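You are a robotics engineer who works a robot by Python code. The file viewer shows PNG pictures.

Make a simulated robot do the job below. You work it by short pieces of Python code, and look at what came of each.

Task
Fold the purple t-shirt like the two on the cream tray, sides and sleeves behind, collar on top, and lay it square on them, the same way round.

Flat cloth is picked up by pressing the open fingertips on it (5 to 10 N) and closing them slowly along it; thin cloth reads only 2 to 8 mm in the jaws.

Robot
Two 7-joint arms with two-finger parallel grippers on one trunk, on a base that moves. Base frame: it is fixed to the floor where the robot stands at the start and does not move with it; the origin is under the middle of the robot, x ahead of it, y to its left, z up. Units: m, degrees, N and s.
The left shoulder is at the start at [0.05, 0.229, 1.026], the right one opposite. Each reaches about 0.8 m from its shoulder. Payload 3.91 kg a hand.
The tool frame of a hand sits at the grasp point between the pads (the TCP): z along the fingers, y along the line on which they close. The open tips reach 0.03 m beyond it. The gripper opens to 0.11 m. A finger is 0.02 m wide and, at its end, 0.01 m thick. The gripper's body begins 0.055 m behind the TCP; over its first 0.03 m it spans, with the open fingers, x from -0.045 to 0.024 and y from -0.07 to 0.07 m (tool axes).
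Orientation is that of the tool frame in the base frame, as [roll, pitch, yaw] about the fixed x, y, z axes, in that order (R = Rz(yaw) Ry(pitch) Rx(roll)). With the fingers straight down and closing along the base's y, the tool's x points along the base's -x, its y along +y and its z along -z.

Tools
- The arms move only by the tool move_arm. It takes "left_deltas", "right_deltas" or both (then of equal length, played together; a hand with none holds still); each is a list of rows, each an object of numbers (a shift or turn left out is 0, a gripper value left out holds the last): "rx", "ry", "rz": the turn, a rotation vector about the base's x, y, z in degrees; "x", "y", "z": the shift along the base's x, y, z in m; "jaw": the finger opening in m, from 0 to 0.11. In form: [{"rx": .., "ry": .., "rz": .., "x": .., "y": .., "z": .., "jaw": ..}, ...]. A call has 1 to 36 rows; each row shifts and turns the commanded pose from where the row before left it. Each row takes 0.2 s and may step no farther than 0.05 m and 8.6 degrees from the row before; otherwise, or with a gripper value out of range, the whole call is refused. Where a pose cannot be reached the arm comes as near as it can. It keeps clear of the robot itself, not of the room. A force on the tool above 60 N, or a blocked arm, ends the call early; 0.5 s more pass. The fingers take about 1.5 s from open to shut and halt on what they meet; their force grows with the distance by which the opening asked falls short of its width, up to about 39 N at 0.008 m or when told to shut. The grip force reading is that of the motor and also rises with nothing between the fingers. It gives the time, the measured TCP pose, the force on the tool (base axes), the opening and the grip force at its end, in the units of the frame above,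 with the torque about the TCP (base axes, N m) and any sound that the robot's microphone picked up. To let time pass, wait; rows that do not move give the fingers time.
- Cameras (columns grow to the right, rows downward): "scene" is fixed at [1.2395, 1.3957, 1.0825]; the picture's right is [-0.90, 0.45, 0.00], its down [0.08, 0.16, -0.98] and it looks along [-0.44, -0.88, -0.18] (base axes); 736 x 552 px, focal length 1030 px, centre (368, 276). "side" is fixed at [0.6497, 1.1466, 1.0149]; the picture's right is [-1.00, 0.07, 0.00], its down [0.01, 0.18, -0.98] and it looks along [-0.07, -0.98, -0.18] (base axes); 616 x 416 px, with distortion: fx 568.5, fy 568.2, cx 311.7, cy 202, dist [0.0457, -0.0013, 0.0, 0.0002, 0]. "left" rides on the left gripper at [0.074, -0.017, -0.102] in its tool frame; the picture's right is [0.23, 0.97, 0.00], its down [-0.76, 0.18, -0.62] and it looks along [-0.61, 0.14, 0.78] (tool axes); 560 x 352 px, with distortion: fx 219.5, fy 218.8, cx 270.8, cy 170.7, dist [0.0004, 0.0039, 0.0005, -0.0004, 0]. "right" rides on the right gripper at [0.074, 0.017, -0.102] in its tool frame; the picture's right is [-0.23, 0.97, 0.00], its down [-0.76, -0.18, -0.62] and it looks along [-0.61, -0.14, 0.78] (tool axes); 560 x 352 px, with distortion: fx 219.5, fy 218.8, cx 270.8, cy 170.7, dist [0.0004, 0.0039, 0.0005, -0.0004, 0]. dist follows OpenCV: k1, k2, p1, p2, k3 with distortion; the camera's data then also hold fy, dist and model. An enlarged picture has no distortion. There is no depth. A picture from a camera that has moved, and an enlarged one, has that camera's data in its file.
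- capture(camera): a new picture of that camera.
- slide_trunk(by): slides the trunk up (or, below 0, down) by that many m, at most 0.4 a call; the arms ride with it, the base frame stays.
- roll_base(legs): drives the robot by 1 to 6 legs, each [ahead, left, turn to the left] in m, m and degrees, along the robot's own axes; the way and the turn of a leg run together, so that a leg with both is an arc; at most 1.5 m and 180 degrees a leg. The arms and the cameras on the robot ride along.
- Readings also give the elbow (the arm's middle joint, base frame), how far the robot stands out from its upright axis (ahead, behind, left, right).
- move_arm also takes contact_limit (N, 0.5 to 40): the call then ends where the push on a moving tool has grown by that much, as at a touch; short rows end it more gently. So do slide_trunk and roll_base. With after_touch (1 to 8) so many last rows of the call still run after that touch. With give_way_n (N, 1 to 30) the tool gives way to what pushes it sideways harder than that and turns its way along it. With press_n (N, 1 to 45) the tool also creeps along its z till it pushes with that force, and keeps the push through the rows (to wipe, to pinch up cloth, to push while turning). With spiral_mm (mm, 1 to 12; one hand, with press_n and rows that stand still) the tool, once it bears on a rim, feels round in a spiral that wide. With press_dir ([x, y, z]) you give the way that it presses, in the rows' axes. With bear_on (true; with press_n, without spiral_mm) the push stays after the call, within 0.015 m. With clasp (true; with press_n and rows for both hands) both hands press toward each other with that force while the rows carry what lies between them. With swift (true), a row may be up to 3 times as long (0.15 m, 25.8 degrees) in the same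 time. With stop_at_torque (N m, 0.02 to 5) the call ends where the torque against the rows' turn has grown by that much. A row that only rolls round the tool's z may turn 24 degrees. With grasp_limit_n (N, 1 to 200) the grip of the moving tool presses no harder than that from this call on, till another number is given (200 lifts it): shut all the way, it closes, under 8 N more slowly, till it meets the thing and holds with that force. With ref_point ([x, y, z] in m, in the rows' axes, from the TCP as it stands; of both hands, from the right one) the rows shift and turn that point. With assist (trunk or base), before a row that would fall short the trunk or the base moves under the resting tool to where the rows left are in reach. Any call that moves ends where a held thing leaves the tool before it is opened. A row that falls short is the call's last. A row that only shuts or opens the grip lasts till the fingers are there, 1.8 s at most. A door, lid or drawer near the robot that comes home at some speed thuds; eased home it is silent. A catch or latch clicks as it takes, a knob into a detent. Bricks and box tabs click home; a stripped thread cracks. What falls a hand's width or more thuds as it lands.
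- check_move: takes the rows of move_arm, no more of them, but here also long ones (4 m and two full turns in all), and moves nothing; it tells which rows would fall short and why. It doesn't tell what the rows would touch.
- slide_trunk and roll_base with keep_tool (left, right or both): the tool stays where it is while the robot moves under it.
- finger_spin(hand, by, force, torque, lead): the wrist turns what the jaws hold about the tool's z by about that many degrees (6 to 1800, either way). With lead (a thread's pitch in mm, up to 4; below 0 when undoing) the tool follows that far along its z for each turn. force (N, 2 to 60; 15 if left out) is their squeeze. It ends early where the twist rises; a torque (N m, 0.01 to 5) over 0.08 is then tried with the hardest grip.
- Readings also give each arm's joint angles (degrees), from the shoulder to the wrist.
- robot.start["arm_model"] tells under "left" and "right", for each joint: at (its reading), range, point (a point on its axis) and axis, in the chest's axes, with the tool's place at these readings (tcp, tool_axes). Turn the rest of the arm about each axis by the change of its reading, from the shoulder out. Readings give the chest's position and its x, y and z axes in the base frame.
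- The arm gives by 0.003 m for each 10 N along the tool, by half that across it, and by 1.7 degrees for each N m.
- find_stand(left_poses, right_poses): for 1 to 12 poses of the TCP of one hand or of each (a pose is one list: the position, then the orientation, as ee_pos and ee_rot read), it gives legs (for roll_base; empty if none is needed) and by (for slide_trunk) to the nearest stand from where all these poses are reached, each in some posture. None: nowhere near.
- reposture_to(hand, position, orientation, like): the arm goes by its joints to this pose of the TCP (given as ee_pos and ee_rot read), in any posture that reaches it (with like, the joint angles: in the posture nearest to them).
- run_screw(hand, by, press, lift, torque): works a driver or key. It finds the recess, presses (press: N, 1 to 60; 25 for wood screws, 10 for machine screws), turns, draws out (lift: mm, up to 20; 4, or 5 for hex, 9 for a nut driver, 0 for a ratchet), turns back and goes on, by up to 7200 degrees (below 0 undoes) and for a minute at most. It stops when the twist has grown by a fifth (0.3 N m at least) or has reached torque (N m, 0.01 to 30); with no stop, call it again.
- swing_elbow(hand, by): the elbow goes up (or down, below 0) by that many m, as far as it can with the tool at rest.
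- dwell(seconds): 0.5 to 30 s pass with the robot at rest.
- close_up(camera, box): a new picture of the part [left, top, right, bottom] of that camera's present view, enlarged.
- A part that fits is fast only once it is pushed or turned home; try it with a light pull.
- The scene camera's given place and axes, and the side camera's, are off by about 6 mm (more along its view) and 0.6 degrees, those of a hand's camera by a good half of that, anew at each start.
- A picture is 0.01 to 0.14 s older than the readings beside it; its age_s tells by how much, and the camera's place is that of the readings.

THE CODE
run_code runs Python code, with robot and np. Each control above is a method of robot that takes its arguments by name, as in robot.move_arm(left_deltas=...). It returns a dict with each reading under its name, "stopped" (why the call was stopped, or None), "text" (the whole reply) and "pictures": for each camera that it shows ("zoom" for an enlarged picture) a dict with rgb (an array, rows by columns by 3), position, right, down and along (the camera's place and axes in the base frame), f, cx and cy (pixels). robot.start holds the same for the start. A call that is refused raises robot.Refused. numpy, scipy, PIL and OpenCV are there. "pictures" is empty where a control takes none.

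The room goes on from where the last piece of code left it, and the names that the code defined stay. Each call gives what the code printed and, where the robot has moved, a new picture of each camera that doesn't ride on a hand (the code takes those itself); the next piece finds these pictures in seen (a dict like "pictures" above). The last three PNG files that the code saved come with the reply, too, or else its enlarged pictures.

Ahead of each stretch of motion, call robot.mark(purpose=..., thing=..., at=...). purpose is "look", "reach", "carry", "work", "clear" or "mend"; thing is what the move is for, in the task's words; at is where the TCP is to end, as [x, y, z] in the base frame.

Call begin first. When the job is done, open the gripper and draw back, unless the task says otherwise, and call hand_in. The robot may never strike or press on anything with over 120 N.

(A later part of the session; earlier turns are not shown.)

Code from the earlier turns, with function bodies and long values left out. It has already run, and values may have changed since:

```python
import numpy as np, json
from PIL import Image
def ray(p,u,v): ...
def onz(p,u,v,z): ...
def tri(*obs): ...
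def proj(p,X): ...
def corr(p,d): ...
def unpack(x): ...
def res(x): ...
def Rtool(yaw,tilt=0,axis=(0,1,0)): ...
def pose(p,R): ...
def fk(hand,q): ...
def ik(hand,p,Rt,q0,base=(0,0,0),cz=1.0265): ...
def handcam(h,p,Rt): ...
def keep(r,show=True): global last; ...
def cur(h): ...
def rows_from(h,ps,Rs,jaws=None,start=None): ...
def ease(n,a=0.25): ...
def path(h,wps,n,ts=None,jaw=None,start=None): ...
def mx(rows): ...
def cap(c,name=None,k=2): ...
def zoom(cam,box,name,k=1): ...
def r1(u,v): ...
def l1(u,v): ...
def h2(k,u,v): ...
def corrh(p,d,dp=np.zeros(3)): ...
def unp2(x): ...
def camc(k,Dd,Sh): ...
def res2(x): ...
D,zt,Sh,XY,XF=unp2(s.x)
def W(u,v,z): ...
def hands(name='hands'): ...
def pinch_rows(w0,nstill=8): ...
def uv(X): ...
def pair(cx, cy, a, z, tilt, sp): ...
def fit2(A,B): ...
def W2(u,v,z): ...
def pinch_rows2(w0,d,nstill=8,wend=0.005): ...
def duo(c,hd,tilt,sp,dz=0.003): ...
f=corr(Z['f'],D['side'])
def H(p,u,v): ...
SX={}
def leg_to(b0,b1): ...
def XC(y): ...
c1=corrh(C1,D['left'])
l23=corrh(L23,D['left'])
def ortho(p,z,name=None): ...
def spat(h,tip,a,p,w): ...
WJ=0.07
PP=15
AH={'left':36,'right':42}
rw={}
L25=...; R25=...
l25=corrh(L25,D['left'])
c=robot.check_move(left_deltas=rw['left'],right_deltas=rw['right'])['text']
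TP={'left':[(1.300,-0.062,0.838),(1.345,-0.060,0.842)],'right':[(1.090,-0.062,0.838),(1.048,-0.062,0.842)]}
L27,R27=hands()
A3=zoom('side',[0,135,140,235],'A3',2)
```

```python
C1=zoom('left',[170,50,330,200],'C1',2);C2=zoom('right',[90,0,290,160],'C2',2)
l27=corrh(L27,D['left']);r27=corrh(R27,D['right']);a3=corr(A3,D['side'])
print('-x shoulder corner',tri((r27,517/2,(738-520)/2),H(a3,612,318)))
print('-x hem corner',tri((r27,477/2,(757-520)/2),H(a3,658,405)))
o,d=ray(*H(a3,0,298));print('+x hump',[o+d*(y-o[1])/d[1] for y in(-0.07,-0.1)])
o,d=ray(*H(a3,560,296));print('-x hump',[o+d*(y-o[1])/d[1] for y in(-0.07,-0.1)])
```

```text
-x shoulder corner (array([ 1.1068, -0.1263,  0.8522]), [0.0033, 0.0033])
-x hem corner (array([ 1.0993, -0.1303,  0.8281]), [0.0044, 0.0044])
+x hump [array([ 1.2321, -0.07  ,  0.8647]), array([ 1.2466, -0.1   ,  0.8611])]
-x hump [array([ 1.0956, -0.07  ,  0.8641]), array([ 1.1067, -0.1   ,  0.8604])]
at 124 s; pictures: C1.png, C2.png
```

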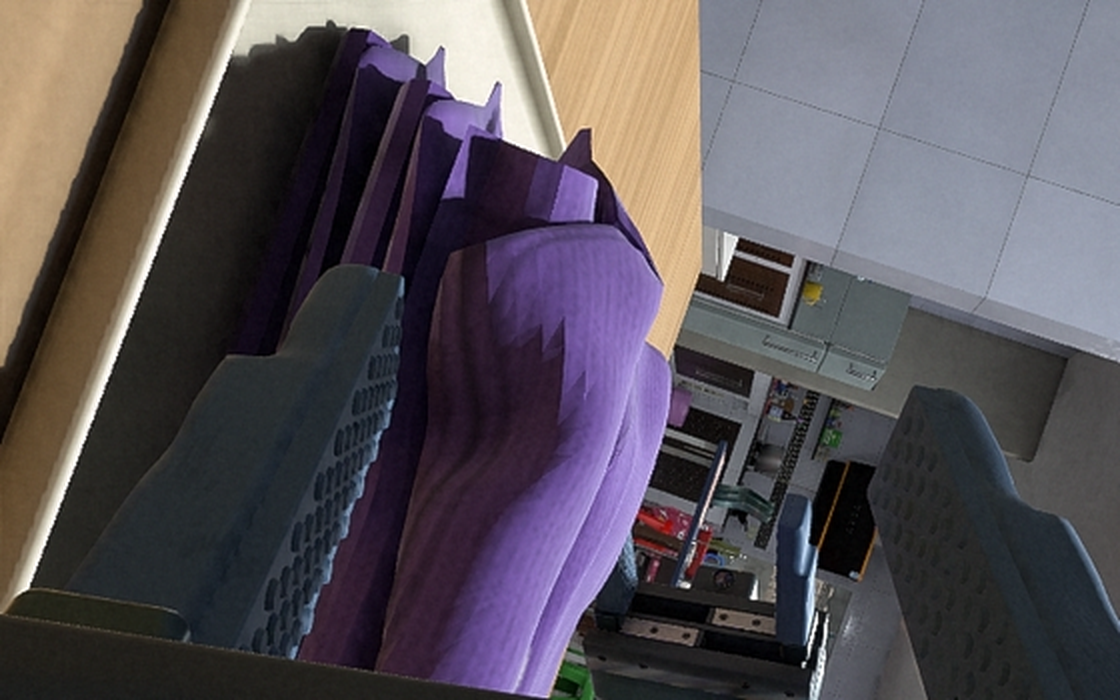

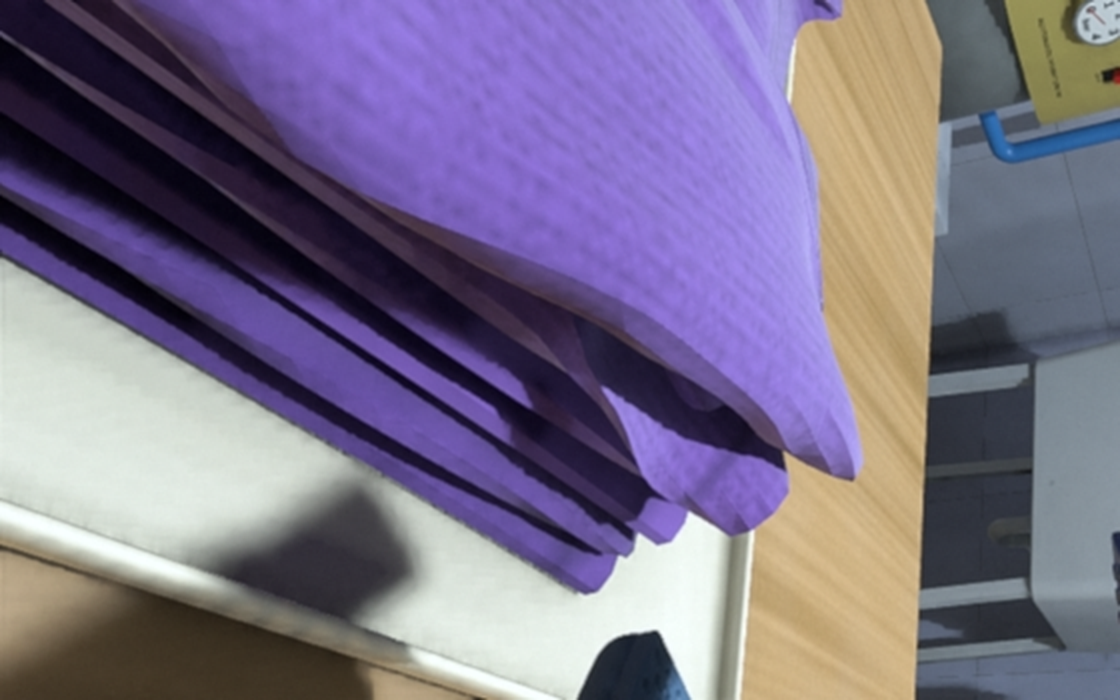

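```python
c1=corrh(C1,D['left'])
for n,u,v,zs_ in[('nose corner',452,252,(0.828,0.833,0.838)),('nose mid',415,500,(0.830,0.835)),('nose rear',380,665,(0.832,0.836)),('hump top corner',640,245,(0.86,0.865,0.87)),('hump top',662,290,(0.862,0.868,0.874)),('hem corner low',472,133,(0.822,0.826)),('hem corner top',598,182,(0.84,0.846)),('collar pt',588,130,(0.83,0.84)),('stack sh2',430,103,(0.812,0.818))]:
    print(n,[np.round(onz(*H(c1,u,v),z),3).tolist() for z in zs_])
A4=zoom('side',[0,160,50,200],'A4',2)
```

```text
nose corner [[1.284, -0.085, 0.828], [1.298, -0.083, 0.833], [1.312, -0.08, 0.838]]
nose mid [[1.261, -0.035, 0.83], [1.277, -0.036, 0.835]]
nose rear [[1.252, 0.004, 0.832], [1.266, 0.001, 0.836]]
hump top corner [[1.267, -0.103, 0.86], [1.293, -0.096, 0.865], [1.32, -0.089, 0.87]]
hump top [[1.23, -0.104, 0.862], [1.269, -0.095, 0.868], [1.308, -0.086, 0.874]]
hem corner low [[1.279, -0.111, 0.822], [1.289, -0.107, 0.826]]
hem corner top [[1.239, -0.122, 0.84], [1.263, -0.114, 0.846]]
collar pt [[1.226, -0.137, 0.83], [1.263, -0.124, 0.84]]
stack sh2 [[1.28, -0.114, 0.812], [1.294, -0.109, 0.818]]
at 124 s; pictures: A4.png
```

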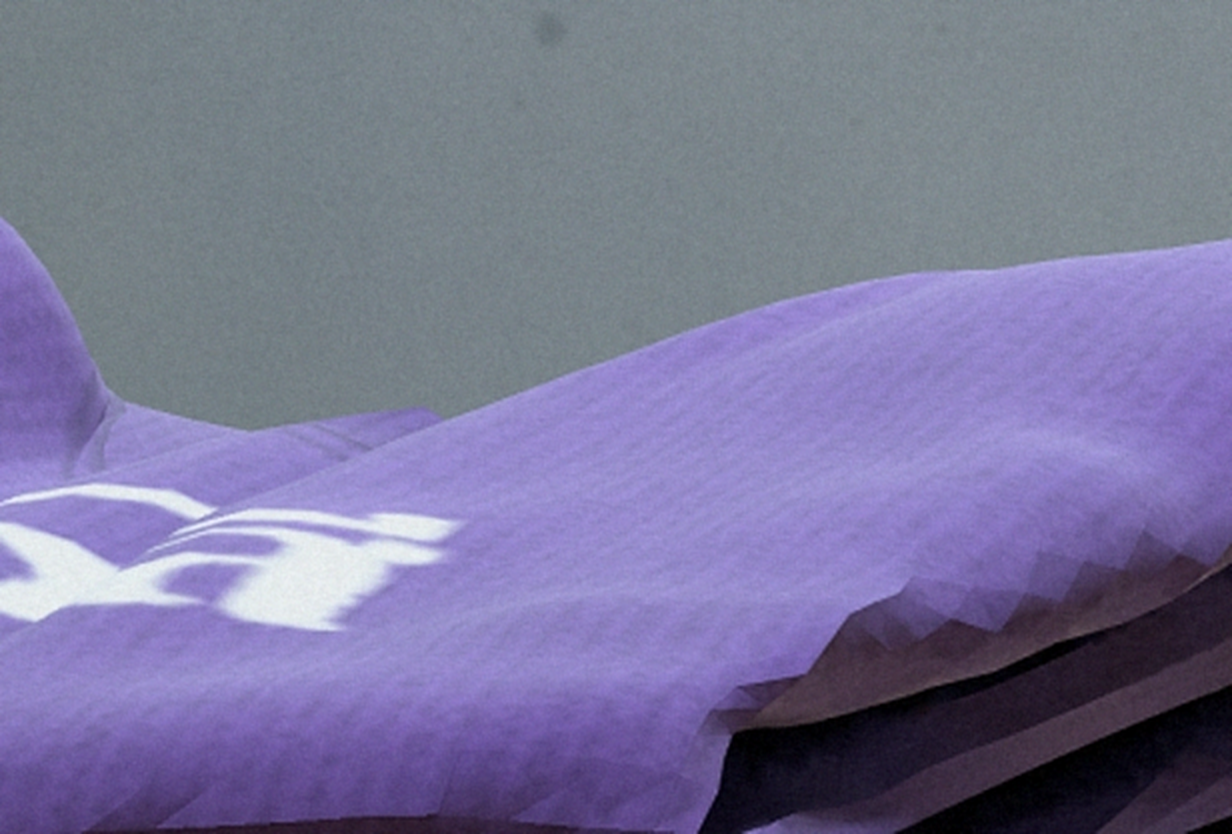

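```python
wf=duo([1.185,0.09,1.08],-90.5,22,0.22)
PK=np.array([[1.09,-0.135,.85],[1.09,0.12,.84],[1.30,0.12,.84],[1.30,-0.135,.85]])
print(np.round(proj(handcam('left',*wf[0]),PK)[0]),np.round(proj(handcam('right',*wf[1]),PK)[0]))
TE={'left':np.array([1.345,-0.060,0.842]),'right':np.array([1.048,-0.062,0.842])};OUT={'left':0.008,'right':-0.008}
for i,h in enumerate(('left','right')):
    rw[h]=path(h,[spat(h,TE[h]+[OUT[h],0.008,0.04],AH[h]+2,26,0.08),spat(h,TE[h]+[0,0.06,0.13],58,48,0.095),wf[i]],20,ts=[0,0.2,0.58,1],jaw=0.11)
c=robot.check_move(left_deltas=rw['left'],right_deltas=rw['right'])['text'];print(c,mx(rw['left']),mx(rw['right']))
if c.startswith('every'):
    robot.mark(purpose='clear',thing='purple t-shirt, on the stack',at=wf[0][0].tolist())
    r=keep(robot.move_arm(left_deltas=rw['left'],right_deltas=rw['right']))
    L28,R28=hands()
    C1=zoom('left',[170,0,420,170],'C1',2);A3=zoom('side',[0,150,115,235],'A3',2)
```

```text
[[306. 137.]
 [192. 140.]
 [185.  12.]
 [348.  39.]] [[ 342.   42.]
 [ 198.   87.]
 [ 112. -122.]
 [ 332. -157.]]
every row is in reach (np.float64(0.0225), np.float64(4.98)) (np.float64(0.0226), np.float64(5.18))
t 128.2 stopped None base [1.2213, 0.6432, -91.7] chest z 1.0269
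  left [1.2993, 0.1009, 1.1076] [157.6, 7.4, -3.7] F [0.5, 1.1, -1.2] w 0.1079 gf 0.1 [116.4, 25.3, -81.9, 77.8, 96.2, -94.2, -35.5]
  right [1.0718, 0.102, 1.1112] [158.1, -5.6, 1.9] F [0.1, 0.3, 0.3] w 0.1079 gf 0.0 [128.4, 28.6, -101.2, 77.0, -70.5, 85.6, -44.5]
at 128 s; pictures: scene, side, hands.png, C1.png, A3.png
```

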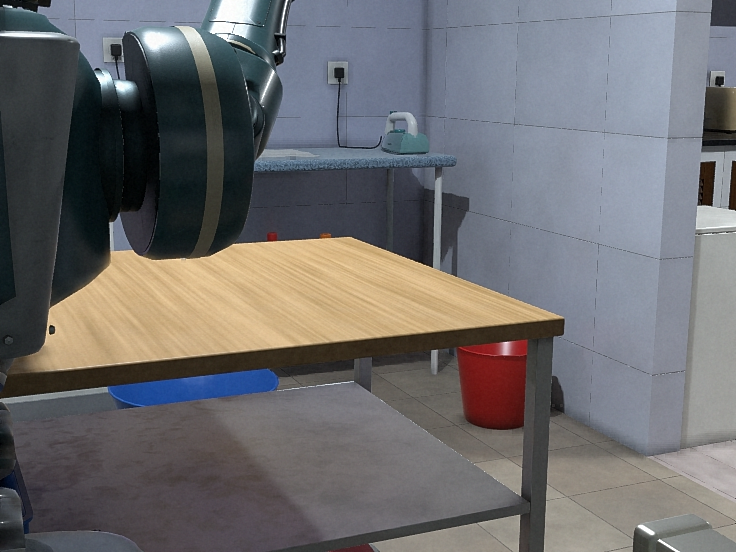

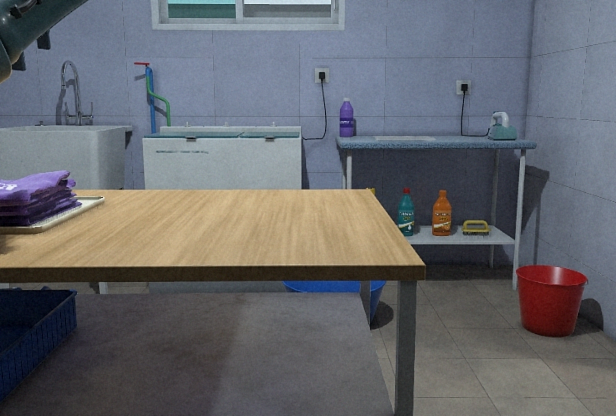

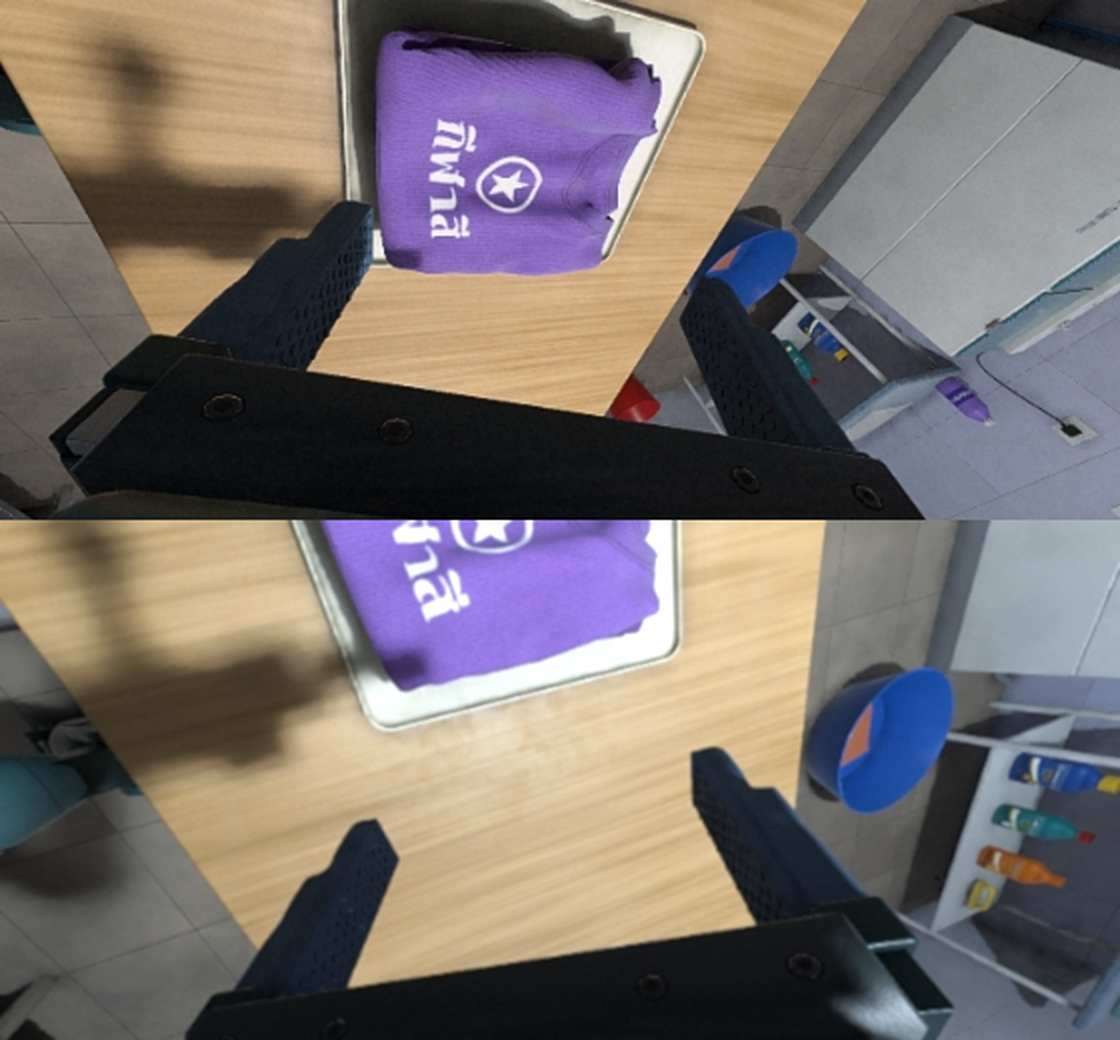

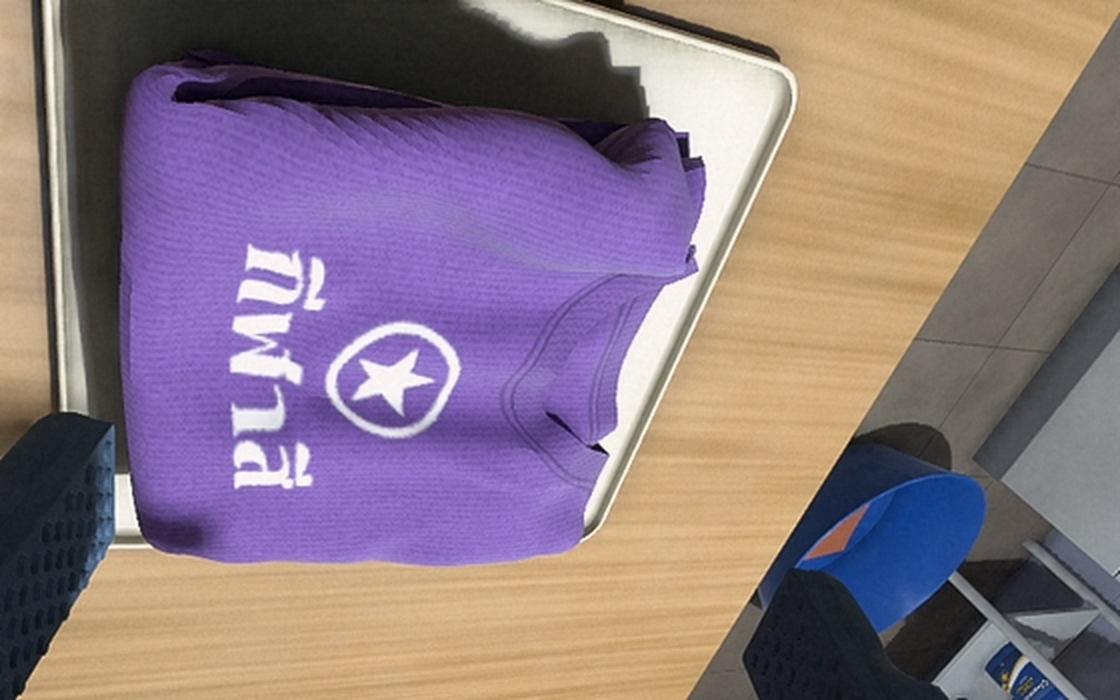

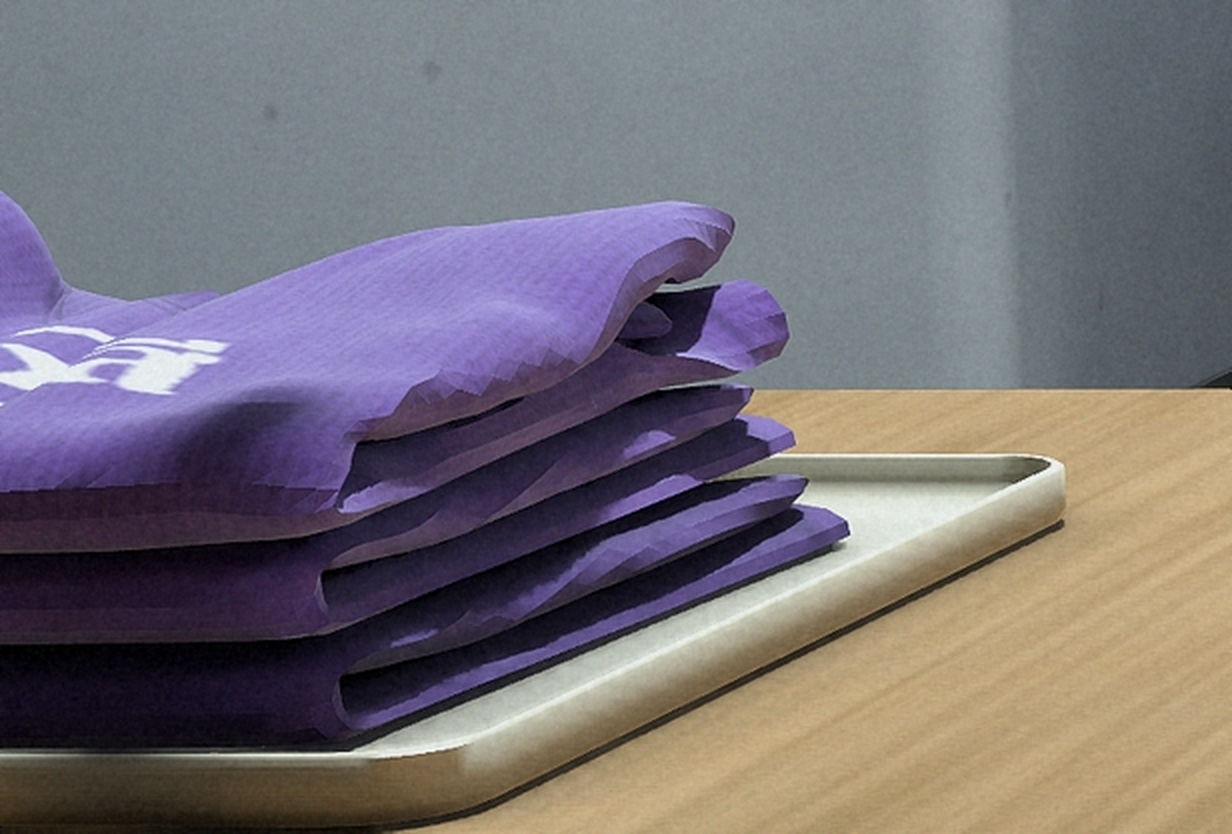

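```python
c28=corrh(C1,D['left']);r28=corrh(R28,D['right']);a28=corr(A3,D['side'])
print('nose corner',tri(H(c28,662,120),H(c1,462,248)))
print('hem corner +x',tri(H(c28,704,160),H(c1,560,168)))
print('collar +x',tri(H(c28,697,270),H(c1,588,130)))
print('hump',tri(H(c28,692,225),H(c1,655,270)))
print('-x shoulder',tri((r28,657/2,(607-520)/2),H(a28,735,222),(r27,517/2,(738-520)/2)))
print('-x hem',tri((r28,641/2,(629-520)/2),H(a28,788,330)))
print('-x fold corner',tri((r28,405/2,(689-520)/2),H(a28,345,470)))
print('star',onz(*H(c28,393,381),0.845),'collar -x',onz(*H(c28,607,452),0.842))
print('stack low corner',proj(a28,SX['low_hem1'])[0]*2,'seen 848,530')
print('tray',proj(a28,onz(f,612,146,0.794))[0]*2,'seen 1064,462')
Image.fromarray(ortho(c28,0.845)).save('a.png')
```

```text
nose corner (array([ 1.2997, -0.0846,  0.8358]), [0.0011, 0.0011])
hem corner +x (array([ 1.2902, -0.1058,  0.8447]), [0.0003, 0.0003])
collar +x (array([ 1.2434, -0.131 ,  0.8347]), [0.0001, 0.0001])
hump (array([ 1.2727, -0.0968,  0.8653]), [0.001, 0.001])
-x shoulder (array([ 1.1007, -0.1097,  0.8566]), [0.0021, 0.0041, 0.0039])
-x hem (array([ 1.0861, -0.1059,  0.8308]), [0.0, 0.0])
-x fold corner (array([1.0948, 0.1077, 0.8362]), [0.0023, 0.0023])
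star [1.1916 0.0111 0.845 ] collar -x [ 1.1522 -0.1138  0.842 ]
stack low corner [[845.4787 536.6568]] seen 848,530
tray [[1064.808  462.157]] seen 1064,462
at 128 s; pictures: a.png
```

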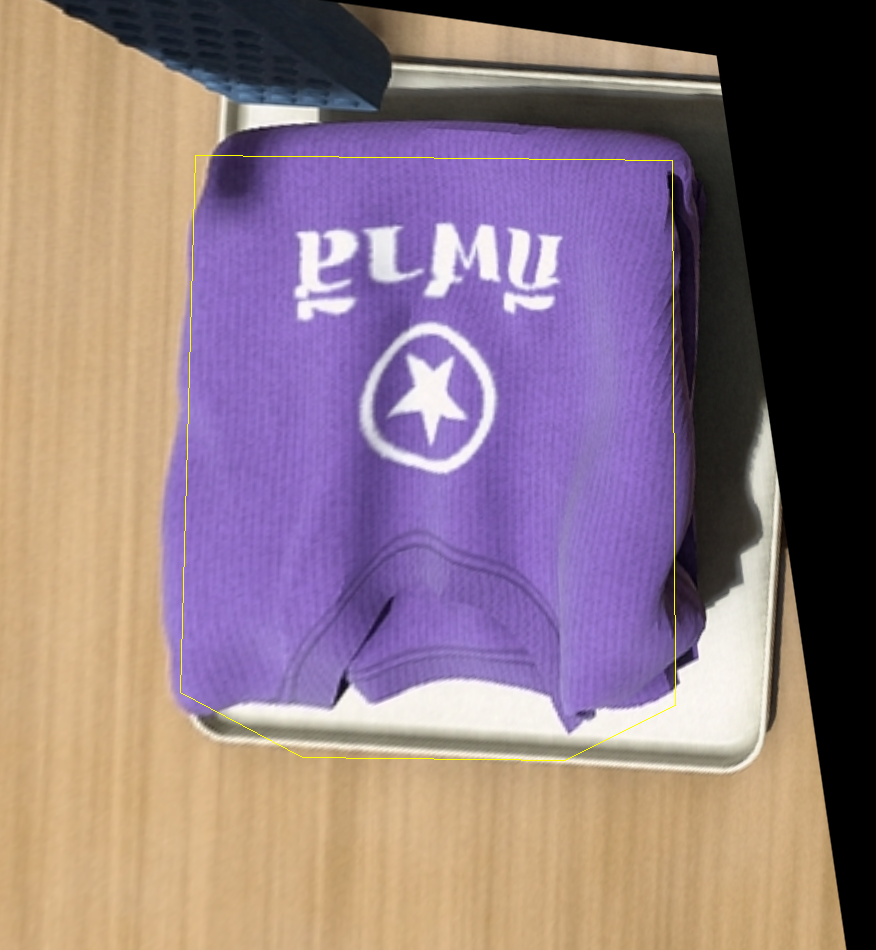

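Request:
hand_in()

```text
Handed in.
```

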